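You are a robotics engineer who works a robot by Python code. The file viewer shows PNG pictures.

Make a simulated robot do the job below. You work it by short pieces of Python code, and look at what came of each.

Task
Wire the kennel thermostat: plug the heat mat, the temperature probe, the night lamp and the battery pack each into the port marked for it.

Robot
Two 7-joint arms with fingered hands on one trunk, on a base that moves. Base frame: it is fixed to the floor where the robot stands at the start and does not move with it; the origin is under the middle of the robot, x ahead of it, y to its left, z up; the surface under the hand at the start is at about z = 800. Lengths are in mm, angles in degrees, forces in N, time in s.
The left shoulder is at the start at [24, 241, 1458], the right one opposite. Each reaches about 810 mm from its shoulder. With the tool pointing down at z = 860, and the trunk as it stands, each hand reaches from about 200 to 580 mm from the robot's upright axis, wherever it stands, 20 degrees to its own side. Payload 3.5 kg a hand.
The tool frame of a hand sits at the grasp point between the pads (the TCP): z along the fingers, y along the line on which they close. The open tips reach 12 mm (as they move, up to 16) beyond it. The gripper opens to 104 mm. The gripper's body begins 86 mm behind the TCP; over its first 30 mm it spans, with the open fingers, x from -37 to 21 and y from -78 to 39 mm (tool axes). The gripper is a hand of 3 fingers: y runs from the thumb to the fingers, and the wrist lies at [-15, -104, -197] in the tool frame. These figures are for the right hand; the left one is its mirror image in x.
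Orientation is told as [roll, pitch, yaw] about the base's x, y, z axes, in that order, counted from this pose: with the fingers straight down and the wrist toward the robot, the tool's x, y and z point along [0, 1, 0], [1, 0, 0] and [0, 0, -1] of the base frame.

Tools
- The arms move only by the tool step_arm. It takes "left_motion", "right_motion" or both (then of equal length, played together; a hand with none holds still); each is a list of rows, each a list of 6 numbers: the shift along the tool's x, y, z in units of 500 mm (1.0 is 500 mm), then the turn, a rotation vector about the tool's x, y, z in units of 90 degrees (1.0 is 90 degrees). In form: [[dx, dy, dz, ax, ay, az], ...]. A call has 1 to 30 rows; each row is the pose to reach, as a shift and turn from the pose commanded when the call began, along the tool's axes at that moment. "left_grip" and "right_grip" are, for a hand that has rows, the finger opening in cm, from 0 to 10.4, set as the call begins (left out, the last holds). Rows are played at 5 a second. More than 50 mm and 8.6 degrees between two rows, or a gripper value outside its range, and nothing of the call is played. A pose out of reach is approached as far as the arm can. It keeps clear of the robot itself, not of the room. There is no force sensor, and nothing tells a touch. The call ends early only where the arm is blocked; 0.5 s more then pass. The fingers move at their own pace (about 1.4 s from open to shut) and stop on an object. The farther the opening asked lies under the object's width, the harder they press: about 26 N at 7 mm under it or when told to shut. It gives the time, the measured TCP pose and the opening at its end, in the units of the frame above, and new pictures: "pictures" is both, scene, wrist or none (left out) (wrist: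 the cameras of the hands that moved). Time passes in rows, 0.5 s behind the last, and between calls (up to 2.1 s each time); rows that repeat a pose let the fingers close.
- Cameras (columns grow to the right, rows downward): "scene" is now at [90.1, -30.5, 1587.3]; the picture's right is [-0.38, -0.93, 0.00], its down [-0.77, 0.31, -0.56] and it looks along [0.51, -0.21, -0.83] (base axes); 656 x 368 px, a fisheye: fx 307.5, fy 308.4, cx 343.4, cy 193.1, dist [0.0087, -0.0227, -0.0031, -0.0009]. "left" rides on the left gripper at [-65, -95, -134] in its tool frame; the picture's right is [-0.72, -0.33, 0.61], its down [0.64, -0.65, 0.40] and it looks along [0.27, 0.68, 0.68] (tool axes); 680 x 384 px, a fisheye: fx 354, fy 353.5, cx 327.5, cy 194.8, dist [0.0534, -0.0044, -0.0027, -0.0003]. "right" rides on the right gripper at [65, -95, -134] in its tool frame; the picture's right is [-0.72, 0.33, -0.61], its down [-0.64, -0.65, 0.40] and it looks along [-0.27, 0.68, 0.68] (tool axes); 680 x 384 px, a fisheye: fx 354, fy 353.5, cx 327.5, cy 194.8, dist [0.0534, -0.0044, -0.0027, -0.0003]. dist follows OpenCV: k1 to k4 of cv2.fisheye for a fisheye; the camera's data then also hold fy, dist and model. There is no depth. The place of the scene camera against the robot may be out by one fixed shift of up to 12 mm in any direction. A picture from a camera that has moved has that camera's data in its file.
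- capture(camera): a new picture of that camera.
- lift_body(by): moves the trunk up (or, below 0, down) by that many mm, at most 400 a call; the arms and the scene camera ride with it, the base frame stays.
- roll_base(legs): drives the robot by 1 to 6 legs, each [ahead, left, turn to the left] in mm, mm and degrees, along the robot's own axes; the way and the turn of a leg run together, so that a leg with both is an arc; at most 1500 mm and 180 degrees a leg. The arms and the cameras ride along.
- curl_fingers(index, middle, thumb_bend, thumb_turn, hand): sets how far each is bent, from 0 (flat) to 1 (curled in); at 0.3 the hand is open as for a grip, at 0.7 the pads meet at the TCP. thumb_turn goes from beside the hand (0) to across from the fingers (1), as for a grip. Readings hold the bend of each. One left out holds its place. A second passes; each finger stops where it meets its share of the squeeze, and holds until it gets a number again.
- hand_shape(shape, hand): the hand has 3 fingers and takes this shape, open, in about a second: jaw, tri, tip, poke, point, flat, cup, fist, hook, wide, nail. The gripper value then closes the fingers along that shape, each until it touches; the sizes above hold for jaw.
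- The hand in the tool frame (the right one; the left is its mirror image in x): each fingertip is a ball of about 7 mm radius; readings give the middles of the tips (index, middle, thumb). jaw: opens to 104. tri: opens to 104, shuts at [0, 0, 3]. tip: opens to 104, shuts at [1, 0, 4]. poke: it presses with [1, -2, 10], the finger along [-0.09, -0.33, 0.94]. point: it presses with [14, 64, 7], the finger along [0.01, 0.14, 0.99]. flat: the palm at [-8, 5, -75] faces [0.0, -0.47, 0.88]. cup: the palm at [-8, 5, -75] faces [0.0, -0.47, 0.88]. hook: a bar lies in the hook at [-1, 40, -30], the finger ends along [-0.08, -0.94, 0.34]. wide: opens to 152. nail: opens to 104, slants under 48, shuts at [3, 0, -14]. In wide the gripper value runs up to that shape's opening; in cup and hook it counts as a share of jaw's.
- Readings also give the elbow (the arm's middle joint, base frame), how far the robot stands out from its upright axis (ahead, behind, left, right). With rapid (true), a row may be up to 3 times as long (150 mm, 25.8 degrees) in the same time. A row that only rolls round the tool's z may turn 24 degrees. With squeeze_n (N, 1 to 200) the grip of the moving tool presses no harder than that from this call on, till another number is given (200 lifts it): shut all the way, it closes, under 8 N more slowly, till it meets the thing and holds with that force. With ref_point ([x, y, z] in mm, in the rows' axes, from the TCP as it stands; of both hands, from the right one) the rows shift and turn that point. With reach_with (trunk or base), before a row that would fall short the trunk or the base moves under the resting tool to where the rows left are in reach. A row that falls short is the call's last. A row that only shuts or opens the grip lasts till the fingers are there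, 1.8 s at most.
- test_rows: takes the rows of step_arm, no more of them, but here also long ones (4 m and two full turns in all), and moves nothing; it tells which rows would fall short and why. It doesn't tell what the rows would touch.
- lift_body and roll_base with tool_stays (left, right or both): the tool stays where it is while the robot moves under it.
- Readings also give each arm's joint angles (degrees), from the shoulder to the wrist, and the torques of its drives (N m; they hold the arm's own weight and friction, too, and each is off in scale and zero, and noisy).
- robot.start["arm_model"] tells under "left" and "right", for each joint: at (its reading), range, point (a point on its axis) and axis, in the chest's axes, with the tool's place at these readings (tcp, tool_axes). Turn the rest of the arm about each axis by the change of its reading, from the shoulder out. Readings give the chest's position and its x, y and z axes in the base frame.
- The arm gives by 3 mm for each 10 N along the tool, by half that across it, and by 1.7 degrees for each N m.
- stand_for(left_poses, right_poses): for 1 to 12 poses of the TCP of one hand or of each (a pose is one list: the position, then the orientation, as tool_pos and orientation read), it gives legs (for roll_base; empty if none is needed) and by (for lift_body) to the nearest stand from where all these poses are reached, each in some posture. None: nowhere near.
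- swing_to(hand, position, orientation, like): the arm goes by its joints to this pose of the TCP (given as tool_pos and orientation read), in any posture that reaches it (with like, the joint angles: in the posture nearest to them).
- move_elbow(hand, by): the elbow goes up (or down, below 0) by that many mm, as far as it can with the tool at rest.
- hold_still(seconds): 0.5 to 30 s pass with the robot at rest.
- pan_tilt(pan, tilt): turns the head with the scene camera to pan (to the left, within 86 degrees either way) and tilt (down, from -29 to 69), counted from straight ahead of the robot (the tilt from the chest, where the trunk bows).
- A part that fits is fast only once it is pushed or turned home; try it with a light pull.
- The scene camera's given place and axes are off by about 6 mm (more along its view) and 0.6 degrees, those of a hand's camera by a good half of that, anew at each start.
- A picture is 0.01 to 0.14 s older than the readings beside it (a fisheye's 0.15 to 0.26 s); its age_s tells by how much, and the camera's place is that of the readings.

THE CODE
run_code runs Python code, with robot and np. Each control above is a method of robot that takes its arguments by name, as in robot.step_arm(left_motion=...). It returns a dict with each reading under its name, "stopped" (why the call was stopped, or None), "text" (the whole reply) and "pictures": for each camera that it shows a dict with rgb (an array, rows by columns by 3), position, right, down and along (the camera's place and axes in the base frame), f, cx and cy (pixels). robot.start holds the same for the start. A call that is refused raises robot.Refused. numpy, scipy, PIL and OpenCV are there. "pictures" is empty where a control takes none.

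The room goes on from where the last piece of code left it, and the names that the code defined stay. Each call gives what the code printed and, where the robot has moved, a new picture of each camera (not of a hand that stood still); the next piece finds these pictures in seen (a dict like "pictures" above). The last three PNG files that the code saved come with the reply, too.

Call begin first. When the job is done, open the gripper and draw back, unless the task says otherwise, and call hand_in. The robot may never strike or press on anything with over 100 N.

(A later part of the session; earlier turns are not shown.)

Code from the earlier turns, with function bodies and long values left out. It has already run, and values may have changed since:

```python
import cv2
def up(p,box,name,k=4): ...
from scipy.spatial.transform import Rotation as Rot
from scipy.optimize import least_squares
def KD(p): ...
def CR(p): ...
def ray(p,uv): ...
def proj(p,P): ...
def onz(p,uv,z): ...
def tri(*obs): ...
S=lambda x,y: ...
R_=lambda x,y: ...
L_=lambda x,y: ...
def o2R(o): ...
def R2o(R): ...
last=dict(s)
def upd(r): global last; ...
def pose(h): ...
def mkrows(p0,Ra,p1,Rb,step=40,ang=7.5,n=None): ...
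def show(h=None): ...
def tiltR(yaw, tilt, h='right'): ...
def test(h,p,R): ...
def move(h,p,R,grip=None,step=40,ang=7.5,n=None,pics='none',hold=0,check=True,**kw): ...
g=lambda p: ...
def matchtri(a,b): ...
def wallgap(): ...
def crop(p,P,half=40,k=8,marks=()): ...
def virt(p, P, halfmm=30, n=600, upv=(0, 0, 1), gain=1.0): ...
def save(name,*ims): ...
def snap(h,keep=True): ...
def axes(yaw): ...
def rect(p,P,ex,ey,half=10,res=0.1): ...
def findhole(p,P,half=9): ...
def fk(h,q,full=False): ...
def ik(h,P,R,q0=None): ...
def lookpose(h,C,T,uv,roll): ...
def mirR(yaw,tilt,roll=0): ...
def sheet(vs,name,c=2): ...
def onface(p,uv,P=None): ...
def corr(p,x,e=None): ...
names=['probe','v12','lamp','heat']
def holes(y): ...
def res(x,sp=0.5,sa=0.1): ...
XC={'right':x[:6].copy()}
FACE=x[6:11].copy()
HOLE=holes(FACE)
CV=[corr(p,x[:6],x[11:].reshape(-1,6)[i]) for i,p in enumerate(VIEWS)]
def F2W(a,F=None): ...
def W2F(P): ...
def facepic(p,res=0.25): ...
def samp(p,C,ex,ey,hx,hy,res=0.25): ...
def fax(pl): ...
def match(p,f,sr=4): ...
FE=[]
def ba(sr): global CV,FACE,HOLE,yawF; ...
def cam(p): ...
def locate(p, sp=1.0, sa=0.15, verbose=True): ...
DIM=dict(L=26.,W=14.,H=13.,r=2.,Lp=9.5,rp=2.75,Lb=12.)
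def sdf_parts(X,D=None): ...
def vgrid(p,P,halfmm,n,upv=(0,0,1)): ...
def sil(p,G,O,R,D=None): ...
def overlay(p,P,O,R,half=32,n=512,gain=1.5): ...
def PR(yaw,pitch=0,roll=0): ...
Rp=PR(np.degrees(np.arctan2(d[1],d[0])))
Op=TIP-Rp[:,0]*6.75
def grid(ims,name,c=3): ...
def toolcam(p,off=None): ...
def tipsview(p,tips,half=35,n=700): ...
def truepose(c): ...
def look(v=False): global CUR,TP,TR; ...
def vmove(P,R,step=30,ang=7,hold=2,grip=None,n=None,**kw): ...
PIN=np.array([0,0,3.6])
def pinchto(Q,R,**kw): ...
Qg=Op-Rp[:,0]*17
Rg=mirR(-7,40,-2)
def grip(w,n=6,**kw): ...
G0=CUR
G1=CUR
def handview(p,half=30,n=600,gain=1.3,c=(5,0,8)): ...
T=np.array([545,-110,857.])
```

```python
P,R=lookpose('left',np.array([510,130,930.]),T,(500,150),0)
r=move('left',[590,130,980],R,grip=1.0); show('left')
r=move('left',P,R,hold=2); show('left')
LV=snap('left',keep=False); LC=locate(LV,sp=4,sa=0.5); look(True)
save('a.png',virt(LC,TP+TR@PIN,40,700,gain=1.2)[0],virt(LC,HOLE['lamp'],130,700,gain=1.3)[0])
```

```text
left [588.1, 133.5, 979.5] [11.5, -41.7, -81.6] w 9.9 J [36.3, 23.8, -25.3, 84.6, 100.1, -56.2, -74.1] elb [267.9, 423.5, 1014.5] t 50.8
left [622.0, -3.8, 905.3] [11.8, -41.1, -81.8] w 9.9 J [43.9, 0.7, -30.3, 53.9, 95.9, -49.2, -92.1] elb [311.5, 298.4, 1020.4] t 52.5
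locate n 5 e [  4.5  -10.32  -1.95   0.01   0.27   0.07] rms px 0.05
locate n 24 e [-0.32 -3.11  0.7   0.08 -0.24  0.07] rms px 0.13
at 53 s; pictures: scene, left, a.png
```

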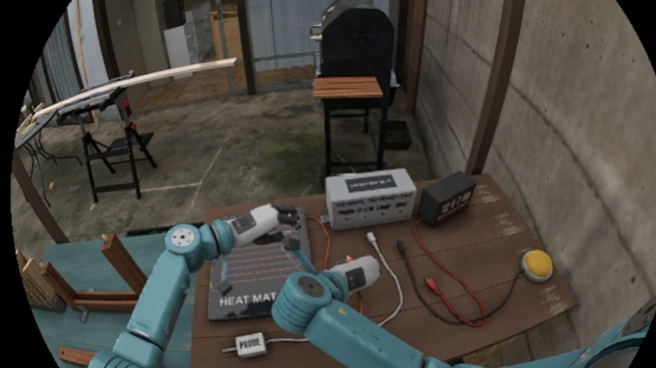

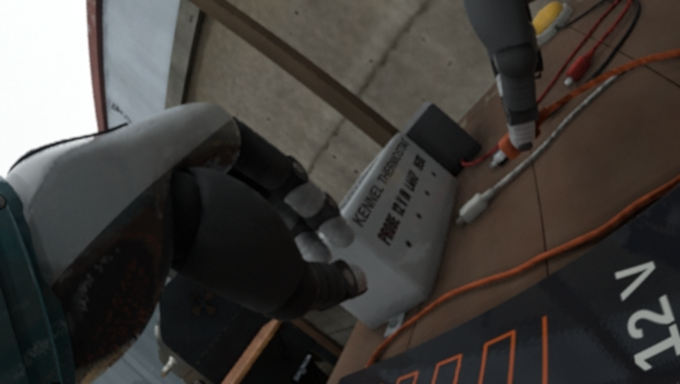

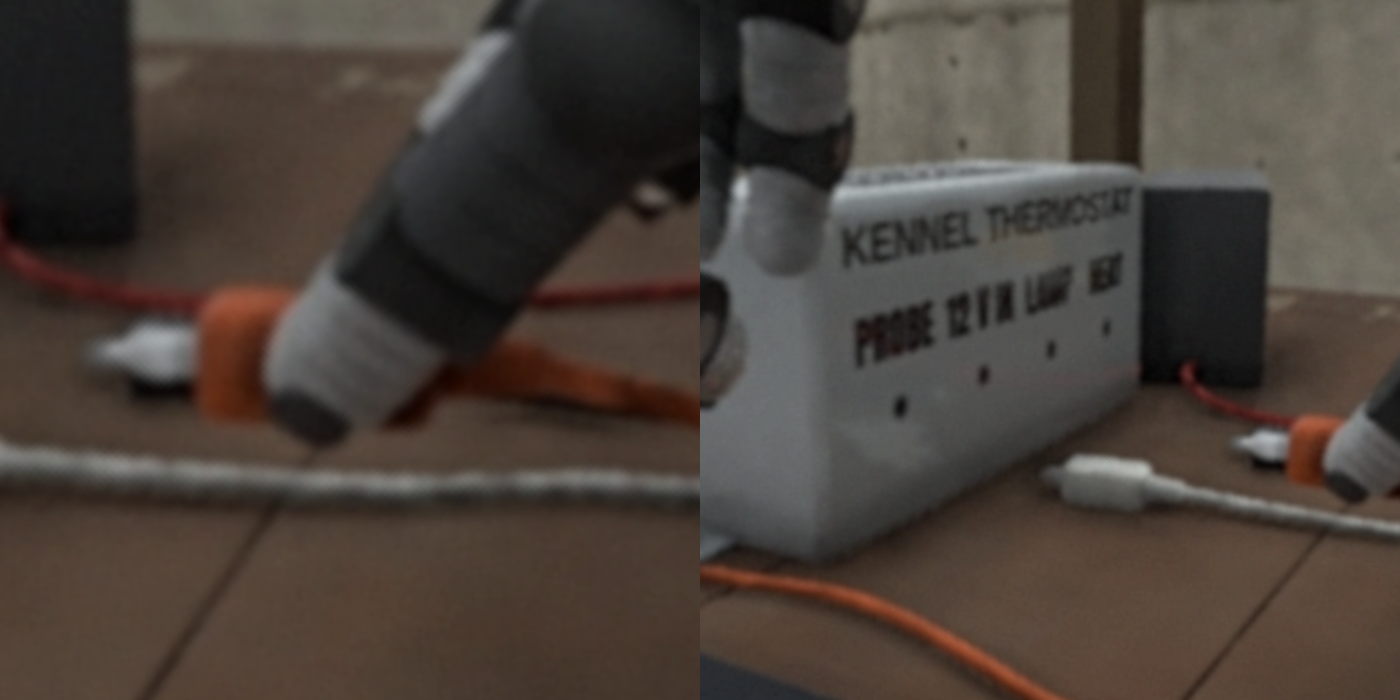

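```python
def locate(p,sp=1.0,sa=0.15,verbose=True,e0=None,useholes=True):
    xc=XC.get(p['h'],np.zeros(6)); e=np.zeros(6) if e0 is None else np.array(e0,float); e0=e.copy(); c=corr(p,xc,e)
    for it,sr in enumerate((7,2.5,2)):
        ob=[(F2W(f['c']),uv) for f in FE for uv in [match(c,f,sr)] if uv is not None]
        if useholes and it>0:
            for k in names:
                q=findhole(c,HOLE[k],half=4.5)
                if q and q['contrast']>0.4 and q['ringsd']<0.05 and np.linalg.norm(q['C']-HOLE[k])<2.5: ob.append((HOLE[k],q['uv']))
        if len(ob)<3:
            if verbose: print('locate: only',len(ob))
            c['e']=e; c['n']=0; return c
        W=np.array([o[0] for o in ob]); UV=np.array([o[1] for o in ob])
        z=least_squares(lambda e:np.r_[((proj(corr(p,xc,e),W)-UV)/0.15).ravel(),(e-e0)[:3]/sp,(e-e0)[3:]/sa],e,loss='soft_l1'); e=z.x; c=corr(p,xc,e)
    if verbose: print(p['h'],'locate n',len(ob),'e',e,'rms px',round(0.15*np.sqrt(np.mean(z.fun[:-6]**2)),2))
    c['e']=e; c['n']=len(ob); return c
THUMB=[(np.array([0,-13.3,1.7]),9.5),(np.array([0,-20,-12]),11.5),(np.array([0,-30,-35]),14),(np.array([0,-45,-70]),24)]
def occl(p,G,tp,tR):
    o=np.array(p['position']); d=G-o; d/=np.linalg.norm(d,axis=-1,keepdims=True); m=np.zeros(G.shape[:-1],bool)
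    for (a,ra),(b,rb) in zip(THUMB[:-1],THUMB[1:]):
        for t in np.linspace(0,1,6):
            c=tp+tR@(a+(b-a)*t); m|=np.linalg.norm(np.cross(d,c-o),axis=-1)<ra+(rb-ra)*t
    return m
def raysdf(p,X,O,R,D=None): return np.min(sil(p,X,O,R,D),axis=0)
def edges(p,O,R,sr,hand=None,D=None):
    n=160; P=O-R[:,0]*12; G=vgrid(p,P,32,n); parts=np.array(sil(p,G,O,R,D)); S=parts.min(0)
    from skimage import measure
    return None
def edges(p,O,R,sr,hand=None,D=None):
    n=128; P=O-R[:,0]*12; G=vgrid(p,P,32,n); S=np.min(sil(p,G,O,R,D),axis=0)
    gy,gx=np.gradient(cv2.GaussianBlur(S.astype(np.float32),(0,0),0.8)); ex=(G[0,1]-G[0,0]); ey=(G[1,0]-G[0,0])
    cs,_=cv2.findContours((S<0).astype(np.uint8),cv2.RETR_EXTERNAL,cv2.CHAIN_APPROX_NONE); c=max(cs,key=len)[:,0]
    N=gx[c[:,1],c[:,0],None]*ex+gy[c[:,1],c[:,0],None]*ey; N/=np.linalg.norm(N,axis=1,keepdims=True)+1e-9
    X=G[c[:,1],c[:,0]]-N*S[c[:,1],c[:,0],None]
    keep=((X-O)@R[:,0]>-DIM['L']-DIM['Lb']+4)
    if hand is not None: keep&=~occl(p,X,*hand)
    X,N=X[keep],N[keep]; t=np.arange(-sr-.3,sr+.31,0.1)
    m=proj(p,X[:,None]+t[None,:,None]*N[:,None]).astype(np.float32)
    a=cv2.remap(p['rgb'].astype(np.float32),m[...,0],m[...,1],cv2.INTER_CUBIC); a=cv2.GaussianBlur(a,(0,0),sigmaX=2,sigmaY=1)
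    gmag=np.linalg.norm(a[:,6:]-a[:,:-6],axis=-1); j=gmag.argmax(1); g=gmag.max(1); ok=(j>0)&(j<gmag.shape[1]-1)&(g>3)
    return (X+t[3:-3][j][:,None]*N)[ok],np.minimum(g[ok]/15,1)
def fitplug(views,O,R,hand=None,srs=(2.0,1.2,0.8),sp=5,sa=10,fixz=None,verbose=True):
    O0,R0_=O.copy(),R.copy(); x=np.zeros(6)
    mk=lambda x:(O0+x[:3],R0_@Rot.from_rotvec(np.radians(x[3:])).as_matrix())
    for sr in srs:
        O,R=mk(x); Es=[edges(p,O,R,sr,hand) for p in views]
        def f(x):
            O,R=mk(x); return np.concatenate([raysdf(p,X,O,R)*w/0.25 for p,(X,w) in zip(views,Es)]+[x[:3]/np.array(sp)*3,x[3:]/np.array(sa)*3])
        z=least_squares(f,x,loss='cauchy',diff_step=None,x_scale=1,jac=lambda x:np.stack([(f(x+0.05*e)-f(x-0.05*e))/0.1 for e in np.eye(6)],1),max_nfev=15); x=z.x
    O,R=mk(x)
    if verbose: print('fit',O,'yaw,pitch,roll',ypr(R),'n',[len(e[1]) for e in Es],'med',round(0.25*np.median(np.abs(z.fun[:-6])),2))
    return O,R
def ypr(R): a=Rot.from_matrix(R).as_euler('ZYX',degrees=True); return np.array([a[0],-a[1],a[2]])
Of,Rf=fitplug([CV[i] for i in (2,4,5,6,11)],Op,Rp)
pinchto(Qg+[0,0,60],Rg,step=10)
LC=locate(snap('left',keep=False),sp=4,sa=0.5,e0=LC['e'])
Q=TP+TR@PIN
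vs=[virt(c,Q+Rp[:,0]*8,32,768,gain=1.3) for c in (CUR,LC)]
save('a.png',*[v[0] for v in vs])
```

```text
fit [ 546.76 -109.56  810.25] yaw,pitch,roll [-7.54 -0.54  2.2 ] n [191, 190, 178, 171, 187] med 0.18
pinch err [-0.26 -0.03 -0.2 ] ang [ 0.13 -0.2   0.28] read [526.1, -104.9, 873.8] w 7.6
Traceback (most recent call last):
  File "code31", line 56, in <module>
    LC=locate(snap('left',keep=False),sp=4,sa=0.5,e0=LC['e'])
                                                     ~~^^^^^
KeyError: 'e'
at 54 s; pictures: scene, right
```

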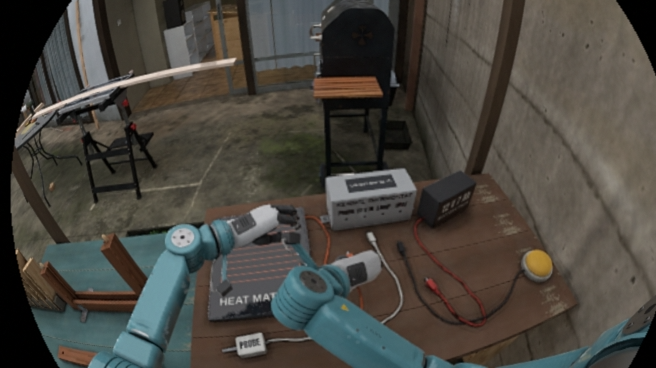

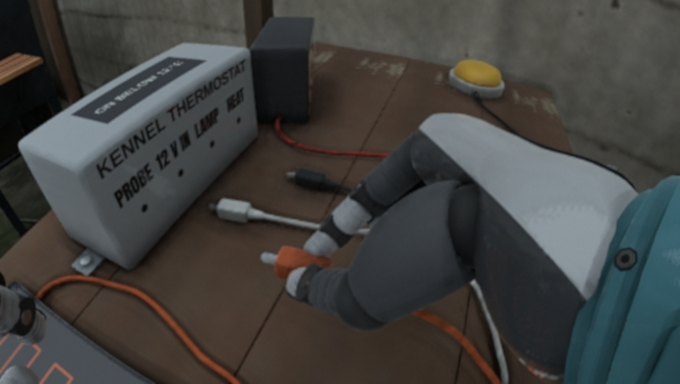

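```python
LC=locate(snap('left',keep=False),sp=4,sa=0.5,e0=[4,-8,-2,0,0.2,0])
Q=TP+TR@PIN
Ri=PR(-4,0,8); Oi=Q+Ri@[17.5,2,-1]
O1,R1=fitplug([CUR],Oi,Ri,hand=(TP,TR),sp=2)
# left view: the plug's place is taken freely, as that camera is less well located
O2,R2=fitplug([LC],O1,R1,hand=(TP,TR),srs=(3.5,2,1.2,0.8),sp=8)
O3,R3=fitplug([CUR,LC],O1,R1,hand=(TP,TR))
grid([overlay(CUR,Q+Rp[:,0]*8,O1,R1,n=640,gain=1.3),overlay(LC,Q+Rp[:,0]*8,O2,R2,n=640,gain=1.3),overlay(CUR,Q+Rp[:,0]*8,O3,R3,n=640,gain=1.3),overlay(LC,Q+Rp[:,0]*8,O3,R3,n=640,gain=1.3)],'a.png',2)
print(Q)
```

```text
left locate n 9 e [ 3.52 -9.23 -2.15  0.21 -0.26  0.18] rms px 0.12
fit [ 547.29 -107.57  870.54] yaw,pitch,roll [ -6.21  -0.67 -11.31] n [115] med 0.18
fit [ 546.69 -107.11  870.76] yaw,pitch,roll [-3.06 -0.27  0.72] n [105] med 0.11
fit [ 546.93 -107.48  870.61] yaw,pitch,roll [-7.03 -1.25 -1.99] n [112, 106] med 0.19
[ 529.72 -107.61  872.1 ]
at 54 s; pictures: a.png
```

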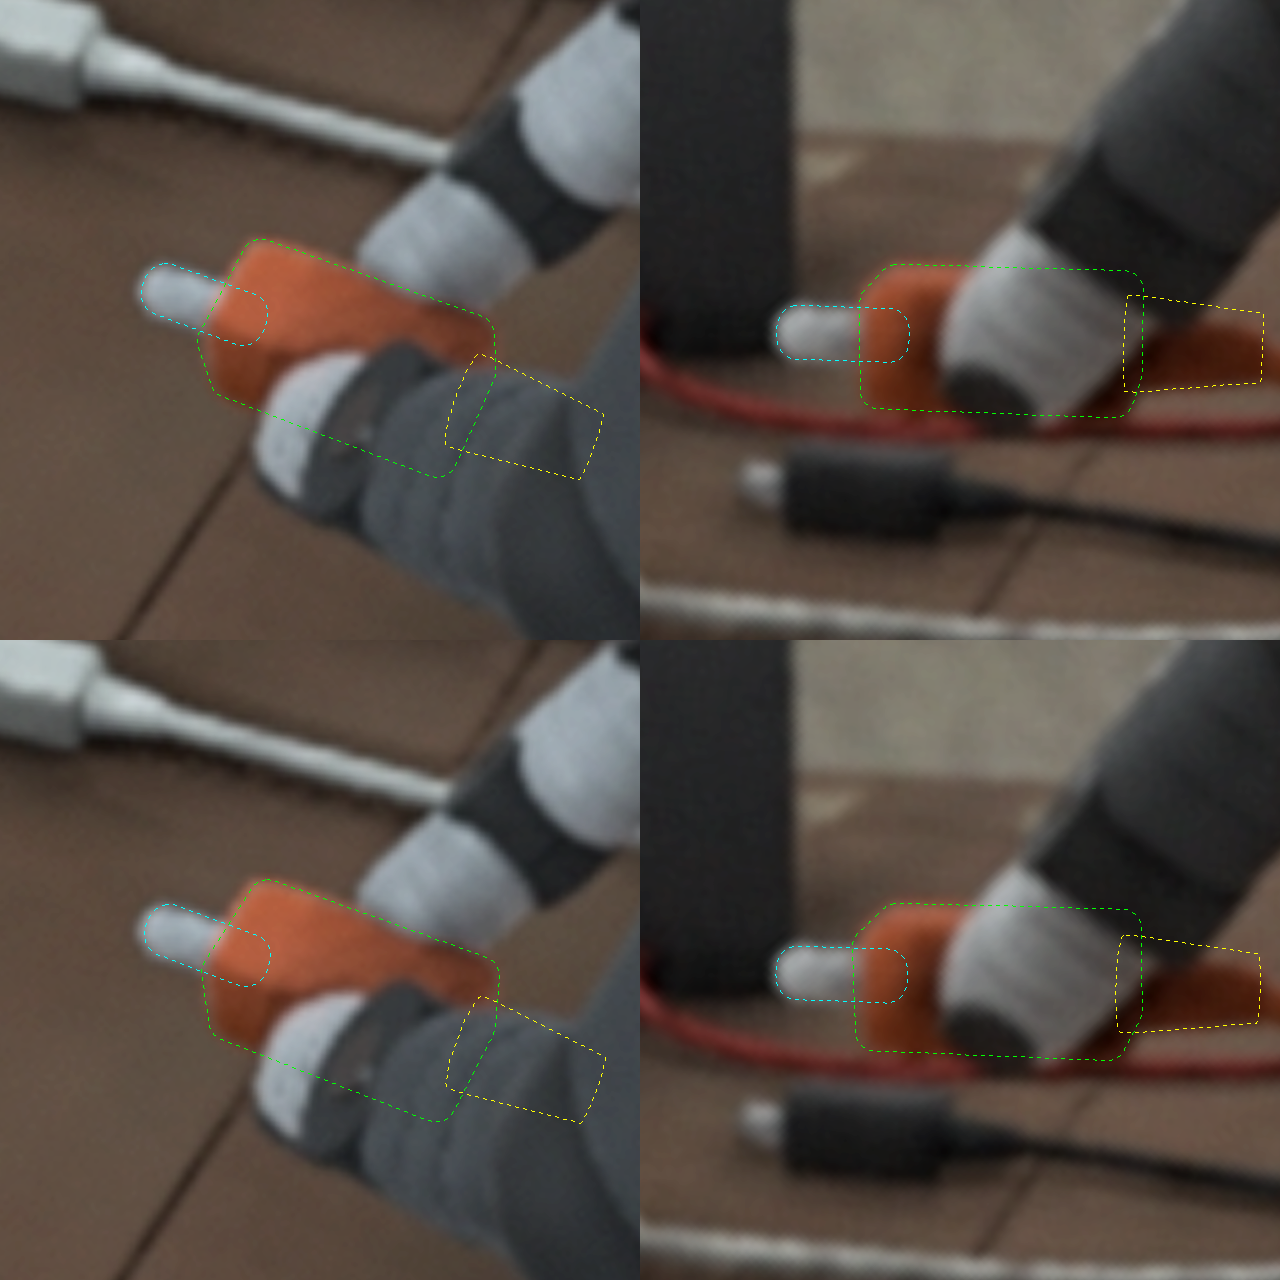

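```python
tip=O3+R3[:,0]*7; Rw=PR(-5,1,-5)
O4,R4=fitplug([CUR],tip-Rw[:,0]*7,Rw,hand=(TP,TR),sp=0.7,sa=[8,1.5,3],srs=(1,0.8))
Oh=TR.T@(O4-TP); Rh=TR.T@R4; print(Oh,Rh)
U,L,Z=axes(FACE[3])
def goal(port,gap,dl=0,dz=0,dyaw=0,dpitch=0):
    # tool pose that puts the pin's end 'gap' mm before the face
    Rp_=PR(FACE[3]+dyaw,dpitch,ROLL); R=Rp_@Rh.T
    tipw=HOLE[port]-U*gap+L*dl+Z*dz; O=tipw-Rp_[:,0]*DIM['Lp']
    return O-R@Oh,R
ROLL=ypr(R4)[2]
P,R=goal('heat',25); print(P,R2o(R))
for Pw in ([515,-190,885],[525,-262,880],P+[-25,4,15],P):
    r=vmove(Pw,R,step=20); print(TP,last['right_grip_width'],wallgap(),CUR['n'])
    if r is None or r['stopped']: break
```

```text
fit [ 547.38 -107.83  870.21] yaw,pitch,roll [ -4.99   0.96 -11.52] n [116] med 0.18
[12.24 -1.91 16.33] [[ 0.77 -0.13  0.62]
 [-0.03 -0.99 -0.17]
 [ 0.63  0.11 -0.77]]
[ 594.72 -273.31  847.38] [  39.22   -1.87 -100.49]
[ 514.35 -189.07  885.58] 7.5 302 26
[ 526.8  -259.23  880.17] 7.5 260 17
[ 568.61 -270.03  863.24] 7.5 276 17
[ 593.45 -272.69  847.73] 7.4 287 16
at 59 s; pictures: scene, right
```

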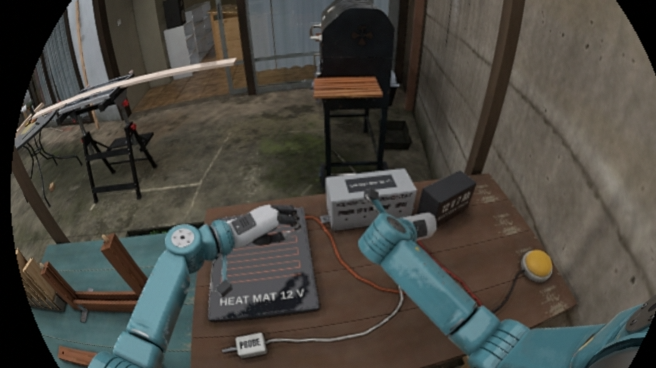

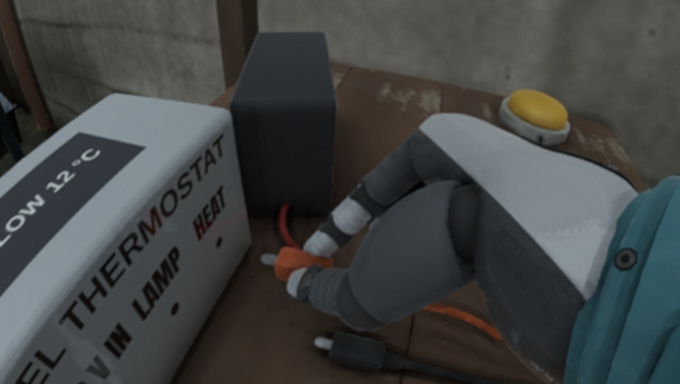

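```python
def plugw(): return TP+TR@Oh,TR@Rh
def status(port):
    O,R=plugw(); t=O+R[:,0]*DIM['Lp']; e=W2F(t)-W2F(HOLE[port])
    print('tip (in,left,up)',e,'yaw,pitch',ypr(R)[:2]-[FACE[3],0],'n',CUR['n'],'w',last['right_grip_width']); return e
def marks(a,p,P,half,pts,upv=(0,0,1)):
    n=len(a); o=np.array(p['position'],float); z=np.array(P,float)-o; D=np.linalg.norm(z); z/=D
    x=np.cross(z,upv); x/=np.linalg.norm(x); y=np.cross(z,x)
    for X in pts:
        v=X-o; v=v*D/(v@z); a[int(np.clip(round(v@y*n/2/half+n/2),0,n-1)),int(np.clip(round(v@x*n/2/half+n/2),0,n-1))]=(255,0,255)
    return a
def portview(c,port,half=25,n=768,gain=1.6):
    O,R=plugw(); P=HOLE[port]-U*10; a=overlay(c,P,O,R,half,n,gain)
    th=np.linspace(0,2*np.pi,50); pts=[HOLE[port]+2.9*(L*np.cos(t)+Z*np.sin(t)) for t in th]+[HOLE[port]-U*t for t in np.arange(0,20,0.4)]
    return marks(a,c,P,half,pts)
def leftlook(v=True):
    global LC
    LC=locate(snap('left',keep=False),sp=2,sa=0.3,e0=LC['e'],verbose=v); return LC
vmove(*goal('heat',6),step=8); status('heat')
vmove(*goal('heat',5),step=8); status('heat')
leftlook()
save('a.png',portview(CUR,'heat'),portview(LC,'heat'))
```

```text
tip (in,left,up) [-5.54 -0.74 -0.43] yaw,pitch [-0.38  0.11] n 16 w 7.4
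tip (in,left,up) [-5.78  0.68 -0.99] yaw,pitch [ 0.09 -0.35] n 16 w 7.4
left locate n 10 e [ 3.67 -9.16 -2.27  0.21 -0.27  0.17] rms px 0.09
at 61 s; pictures: scene, right, a.png
```

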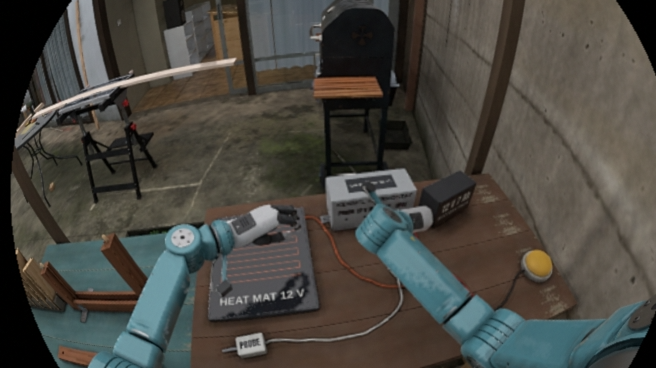

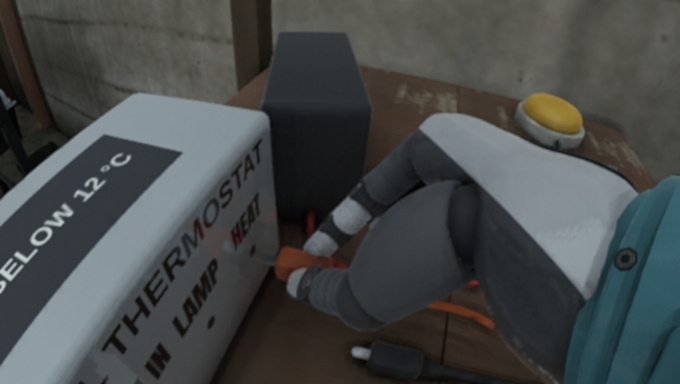

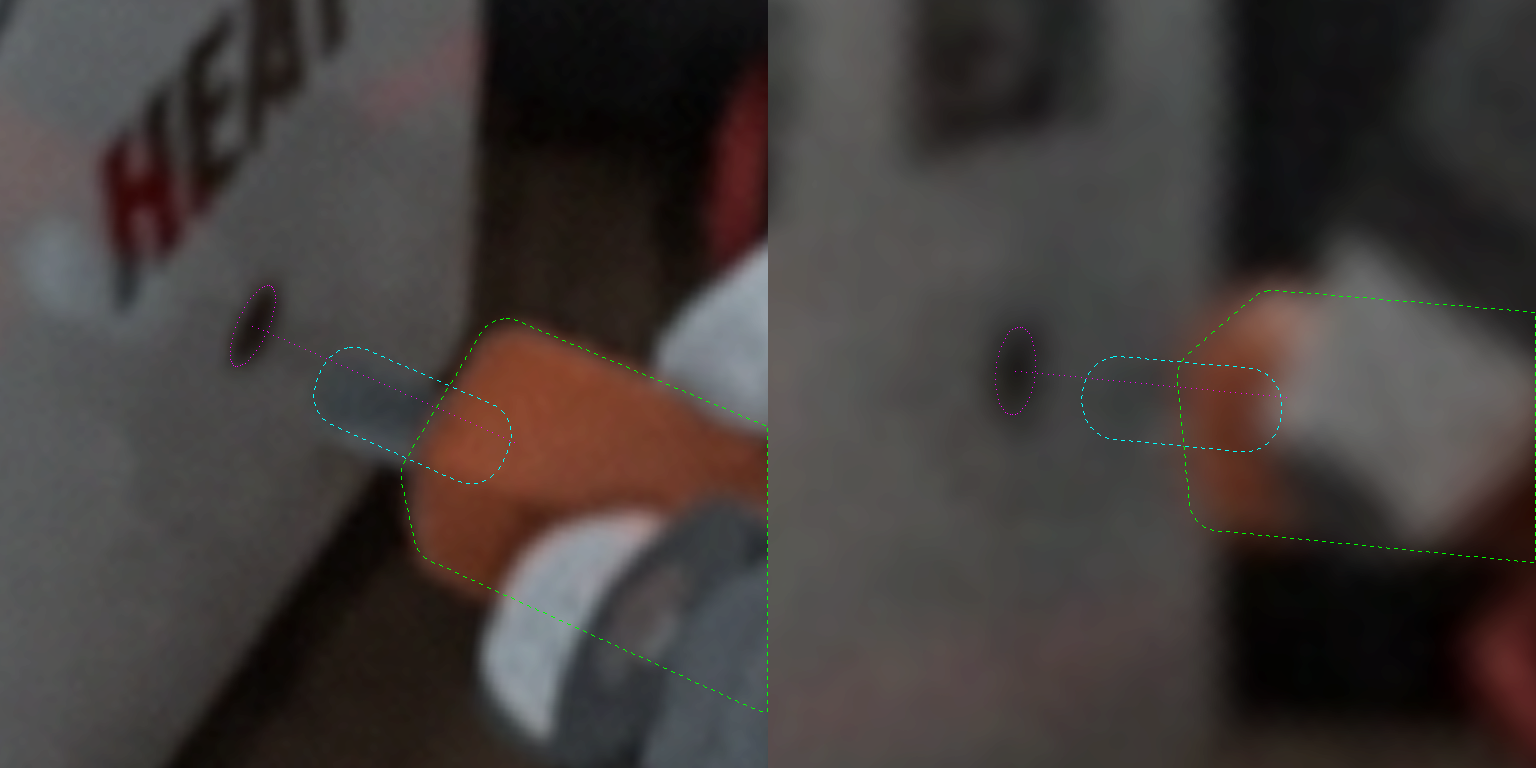

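```python
def nudge(du,dl,dz,n=2,hold=1):
    return vmove(TP+U*du+L*dl+Z*dz,TR,n=n,hold=hold)
e=status('heat')
for gap in (3.5,1.5):
    nudge(-gap-e[0],-0.7*e[1],-0.7*e[2]); e=status('heat')
save('a.png',portview(CUR,'heat'))
```

```text
tip (in,left,up) [-5.78  0.68 -0.99] yaw,pitch [ 0.09 -0.35] n 16 w 7.4
tip (in,left,up) [-3.83  0.06  0.  ] yaw,pitch [ 0.08 -0.4 ] n 15 w 7.4
tip (in,left,up) [-2.15 -0.3  -0.03] yaw,pitch [ 0.1 -0.4] n 15 w 7.4
at 63 s; pictures: scene, right, a.png
```

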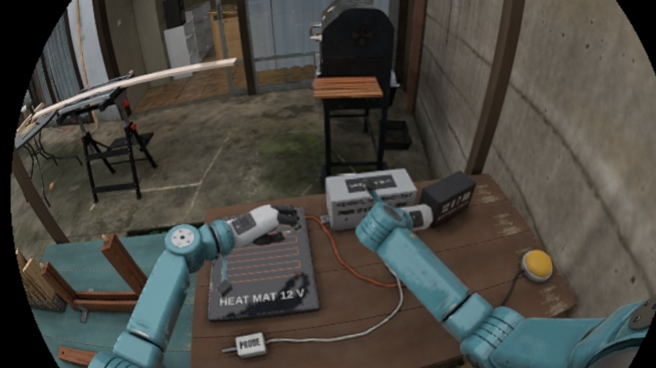

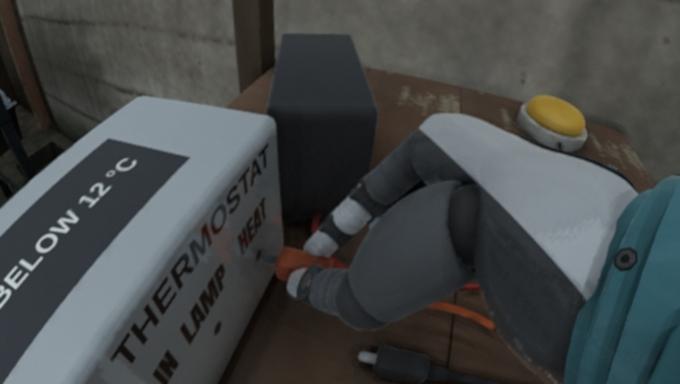

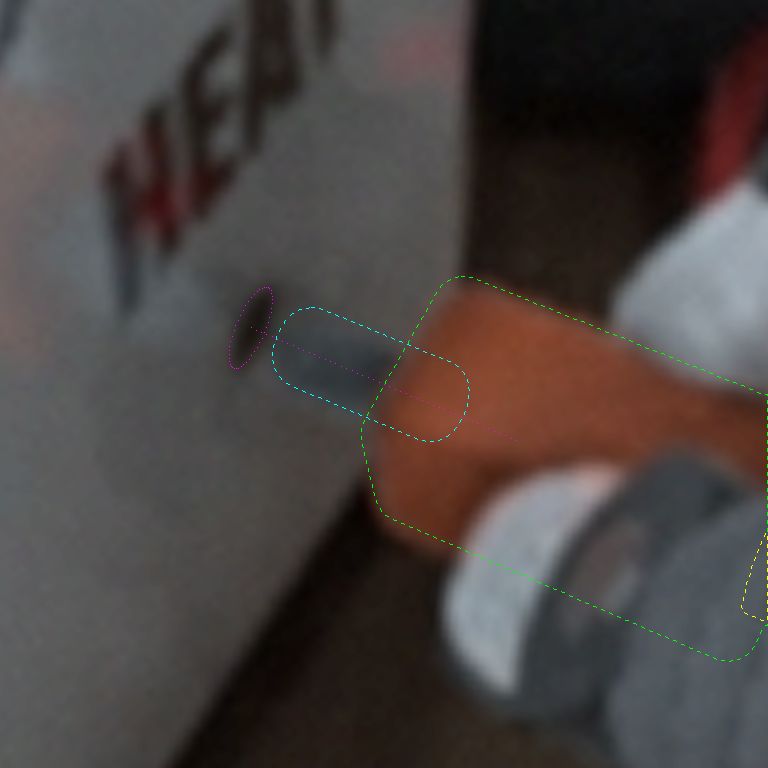

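```python
B0=CUR
nudge(5,0.1,0.1,n=5); e=status('heat'); print(last['right_fingertips'],last['right_joint torques'])
leftlook(False)
save('a.png',portview(CUR,'heat'),portview(LC,'heat'))
save('b.png',handview(B0),handview(CUR))
```

```text
tip (in,left,up) [ 2.51 -0.57 -0.07] yaw,pitch [-0.04 -0.41] n 14 w 7.4
[[0.3, 9.0, 4.2], [-8.7, -2.5, -59.0], [0.2, -12.4, 2.8]] [17.74, -0.56, 0.32, 5.51, -0.52, 1.18, -0.08]
at 64 s; pictures: scene, right, a.png, b.png
```

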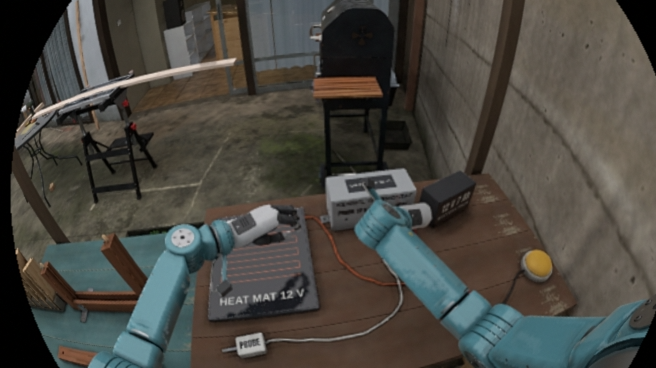

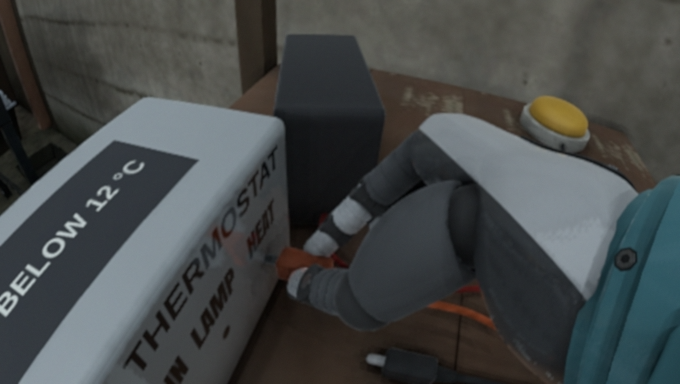

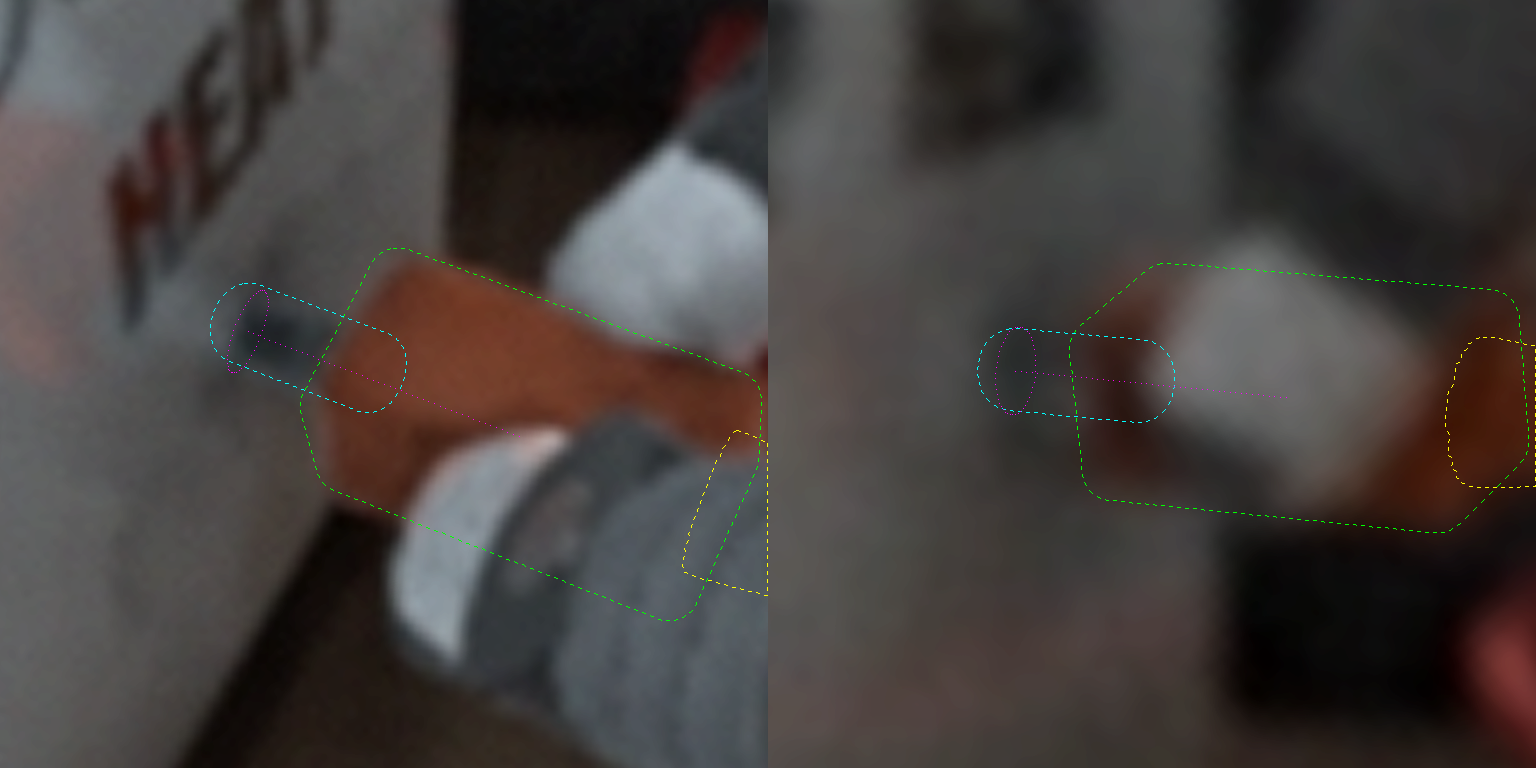

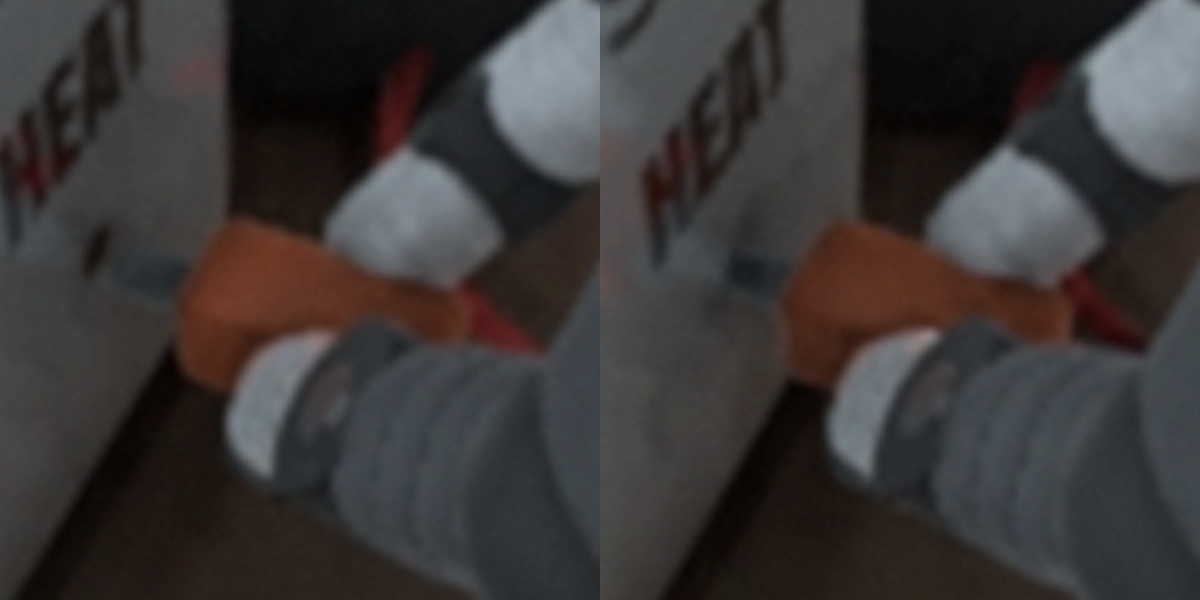

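```python
def jac():
    q=np.array(last['right_joint angles'],float); p=fk('right',q)[0]
    return np.stack([(fk('right',q+0.01*e)[0]-p)/np.radians(0.01)/1000 for e in np.eye(7)],1)
def tq(): return np.array(last['right_joint torques'],float)
def force(t0):
    W=np.diag([1,1,1,1.5,4,4,4]); F=np.linalg.lstsq(W@jac().T,W@(tq()-t0),rcond=None)[0]; return np.array([F@U,F@L,F@Z])
t1=tq(); print(jac().T@U)
nudge(2.5,0.2,0,n=4); e=status('heat'); print(last['right_fingertips'],tq(),force(t1))
B1=CUR
save('a.png',portview(CUR,'heat'),handview(CUR,n=768))
```

```text
[ 0.39  0.05  0.03  0.11 -0.04  0.17  0.02]
tip (in,left,up) [ 3.84 -1.    0.04] yaw,pitch [-0.02 -0.47] n 14 w 7.4
[[0.3, 9.0, 4.2], [-8.7, -2.5, -59.0], [0.2, -12.4, 2.8]] [17.91 -0.06  0.39  5.57 -0.58  1.48 -0.04] [ 2.2  -0.5  -0.72]
at 65 s; pictures: scene, a.png
```

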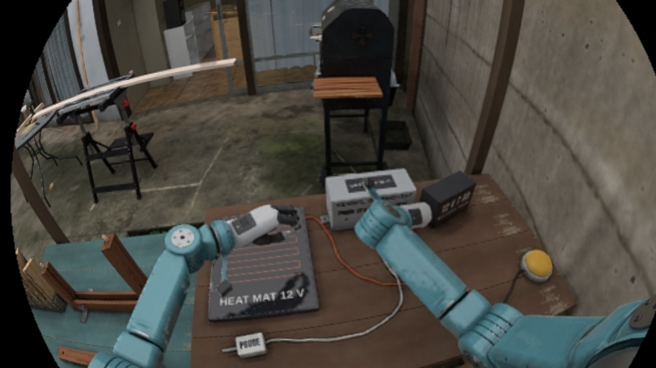

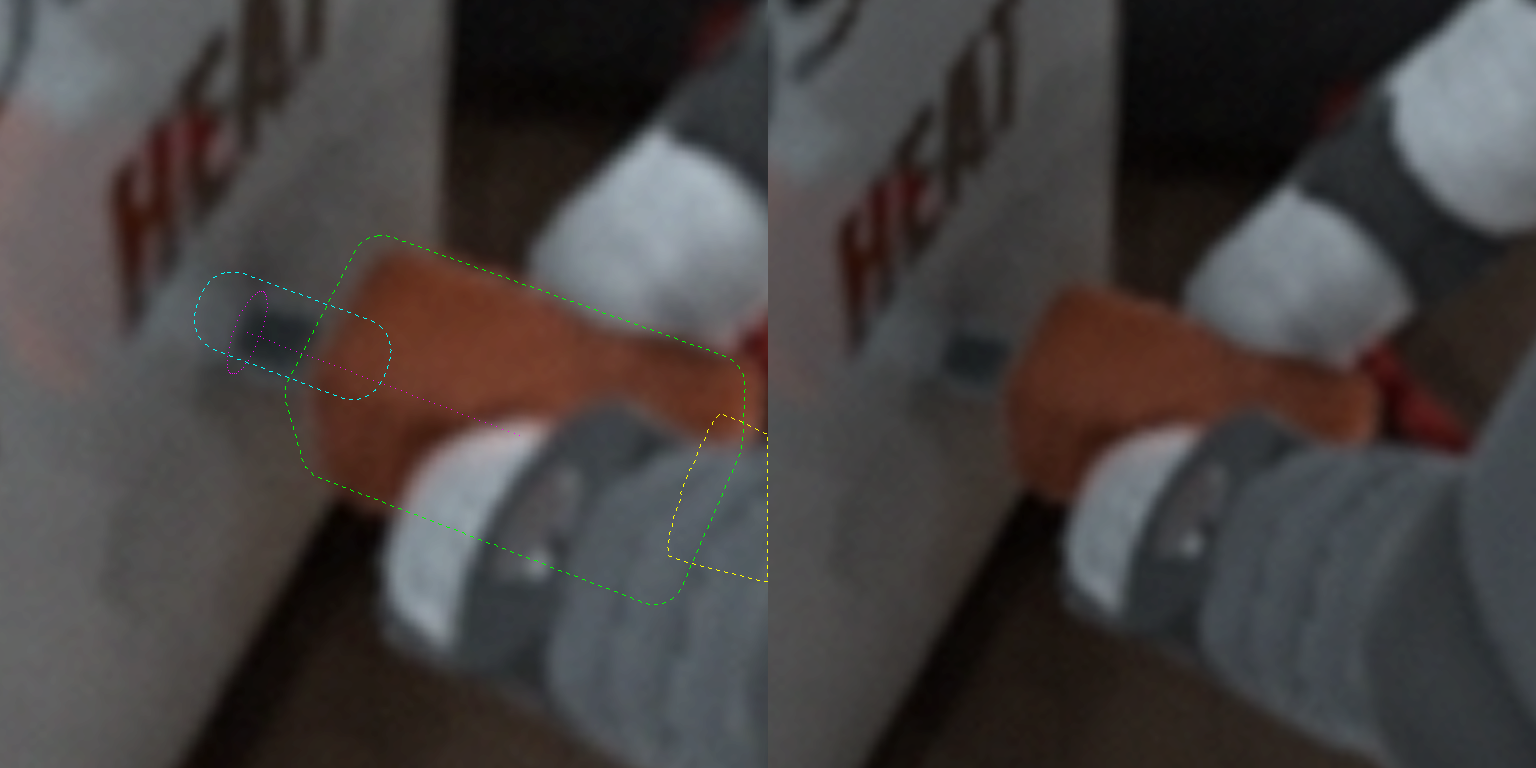

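```python
nudge(2.5,1.0,0,n=4); e=status('heat'); print(last['right_fingertips'],tq(),force(t1))
save('a.png',portview(CUR,'heat'),handview(CUR,n=768))
```

```text
tip (in,left,up) [ 5.28 -0.79 -0.23] yaw,pitch [-0.16 -0.57] n 14 w 7.3
[[0.3, 9.0, 4.2], [-8.7, -2.5, -59.0], [0.2, -12.4, 2.8]] [18.79 -0.02  0.86  5.92 -0.64  1.98 -0.02] [ 5.11 -0.43 -1.03]
at 66 s; pictures: scene, a.png
```

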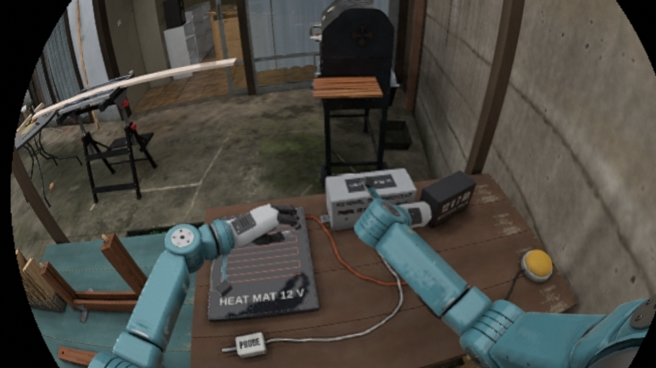

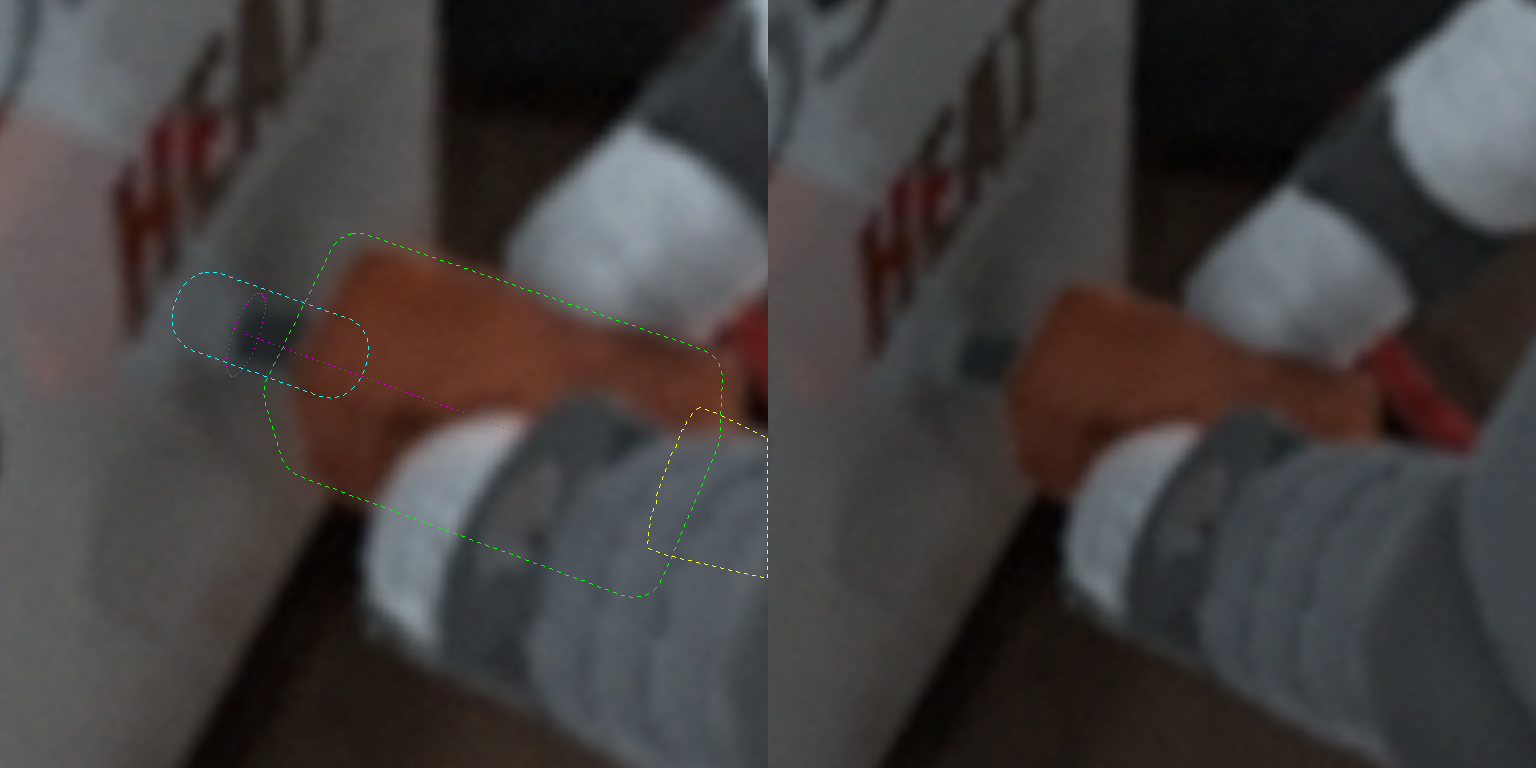

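```python
ims=[]
for i in range(2):
    nudge(3,0.5 if i==0 else 0,0,n=4); e=status('heat'); print(last['right_fingertips'],tq(),force(t1))
    ims+=[portview(CUR,'heat',n=640),handview(CUR,n=640)]
grid(ims,'a.png',2)
```

```text
tip (in,left,up) [ 6.87 -0.44 -0.01] yaw,pitch [-0.18 -0.69] n 13 w 7.4
[[0.3, 9.0, 4.2], [-8.7, -2.5, -59.0], [0.2, -12.4, 2.8]] [21.34 -0.37  0.56  6.31 -0.63  2.92  0.07] [10.35  0.47 -1.49]
tip (in,left,up) [10.   -0.26 -0.03] yaw,pitch [-0.19 -0.61] n 15 w 7.4
[[0.3, 9.0, 4.2], [-8.7, -2.5, -59.0], [0.2, -12.4, 2.8]] [20.93 -0.65  0.65  6.47 -0.55  2.67  0.03] [ 8.36  0.94 -0.85]
at 68 s; pictures: scene, right, a.png
```

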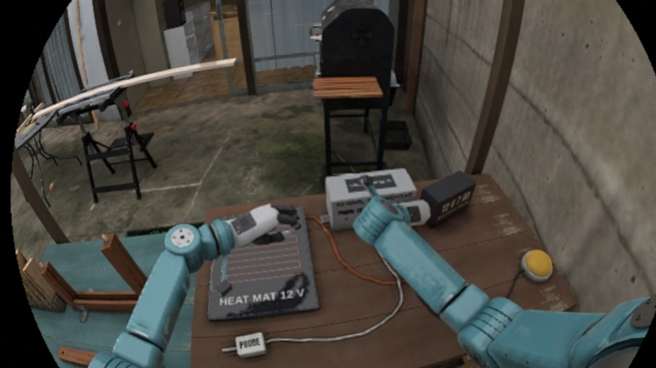

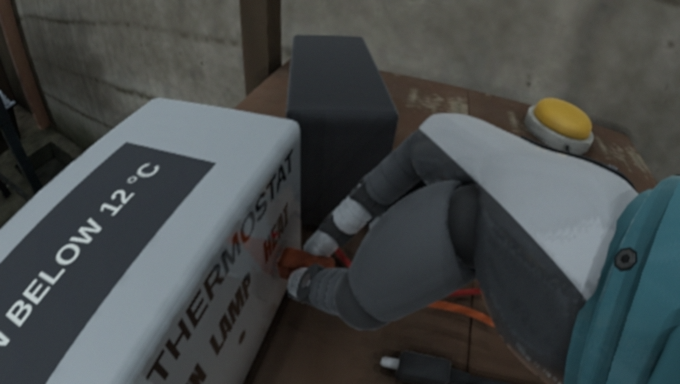

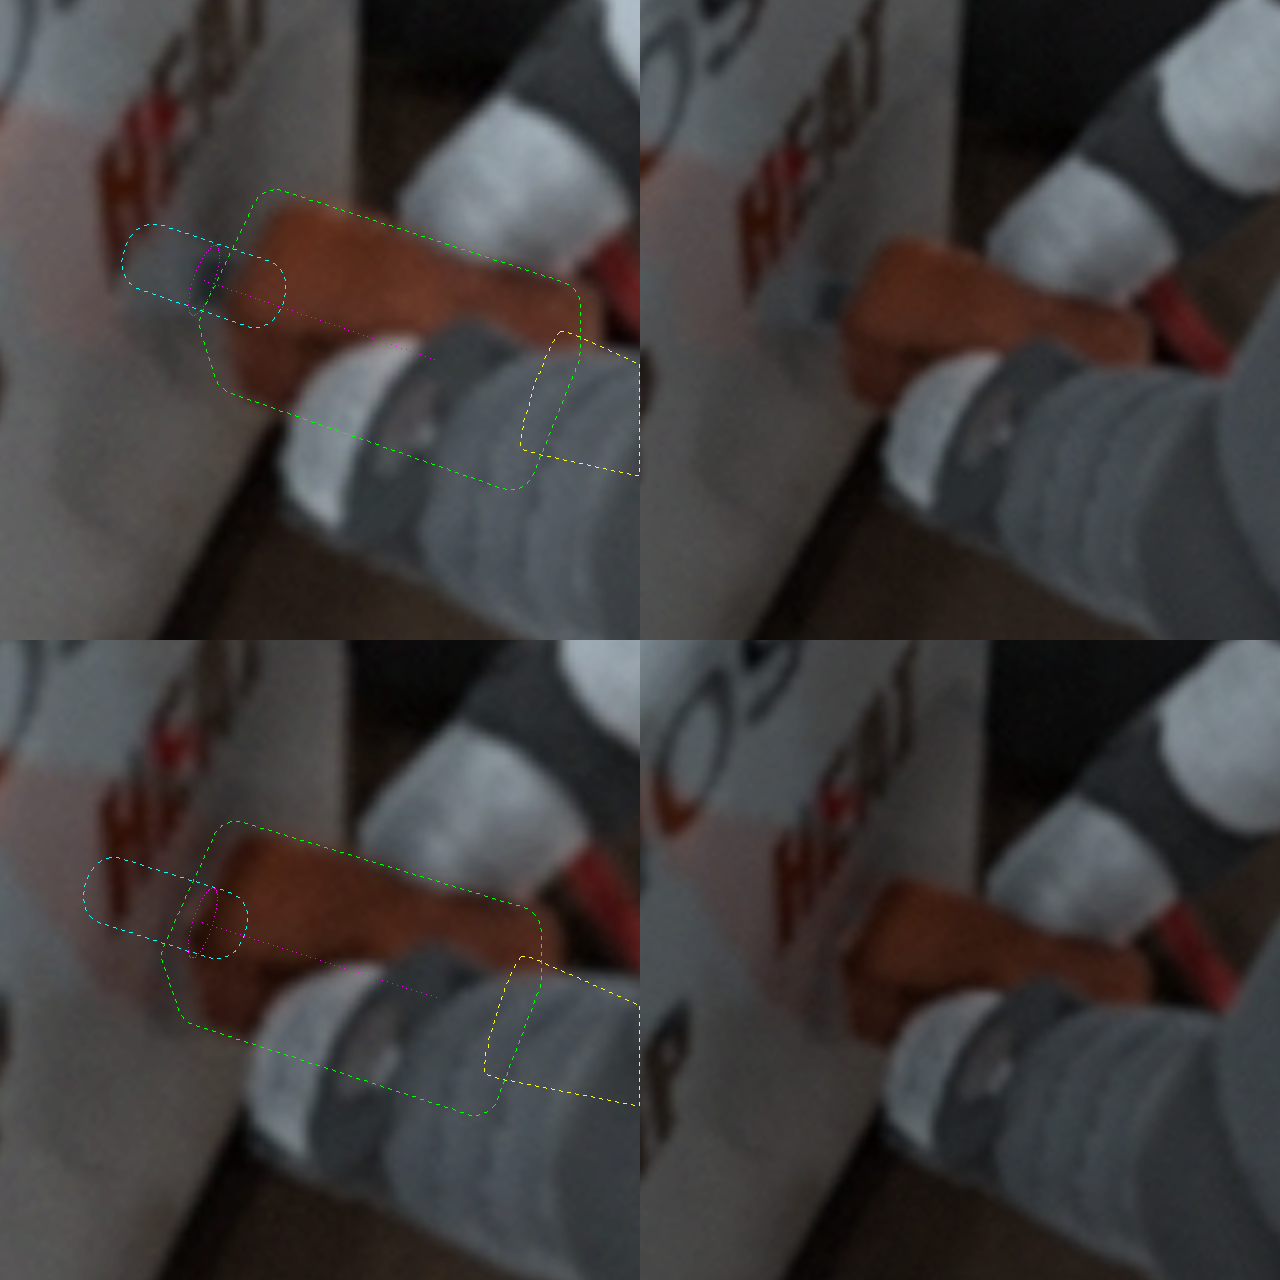

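```python
ims=[]
for i in range(2):
    nudge(2,0,0,n=3); e=status('heat'); print(last['right_fingertips'],tq(),force(t1))
    ims+=[portview(CUR,'heat',n=640),handview(CUR,n=640)]
    if force(t1)[0]>15: break
grid(ims,'a.png',2)
```

```text
tip (in,left,up) [10.77 -0.37 -0.93] yaw,pitch [-0.27 -0.77] n 14 w 7.4
[[0.3, 9.0, 4.2], [-8.7, -2.5, -59.0], [0.2, -12.4, 2.8]] [22.4  -0.68  0.16  6.77 -0.66  3.55  0.02] [13.34  1.32 -1.68]
tip (in,left,up) [11.1  -0.37 -0.88] yaw,pitch [-0.32 -0.91] n 14 w 7.4
[[0.3, 9.0, 4.2], [-8.7, -2.5, -59.0], [-1.1, -13.3, 2.4]] [26.54 -0.39  0.93  7.11 -1.13  4.58  0.16] [20.27  0.48 -1.19]
at 70 s; pictures: scene, a.png
```

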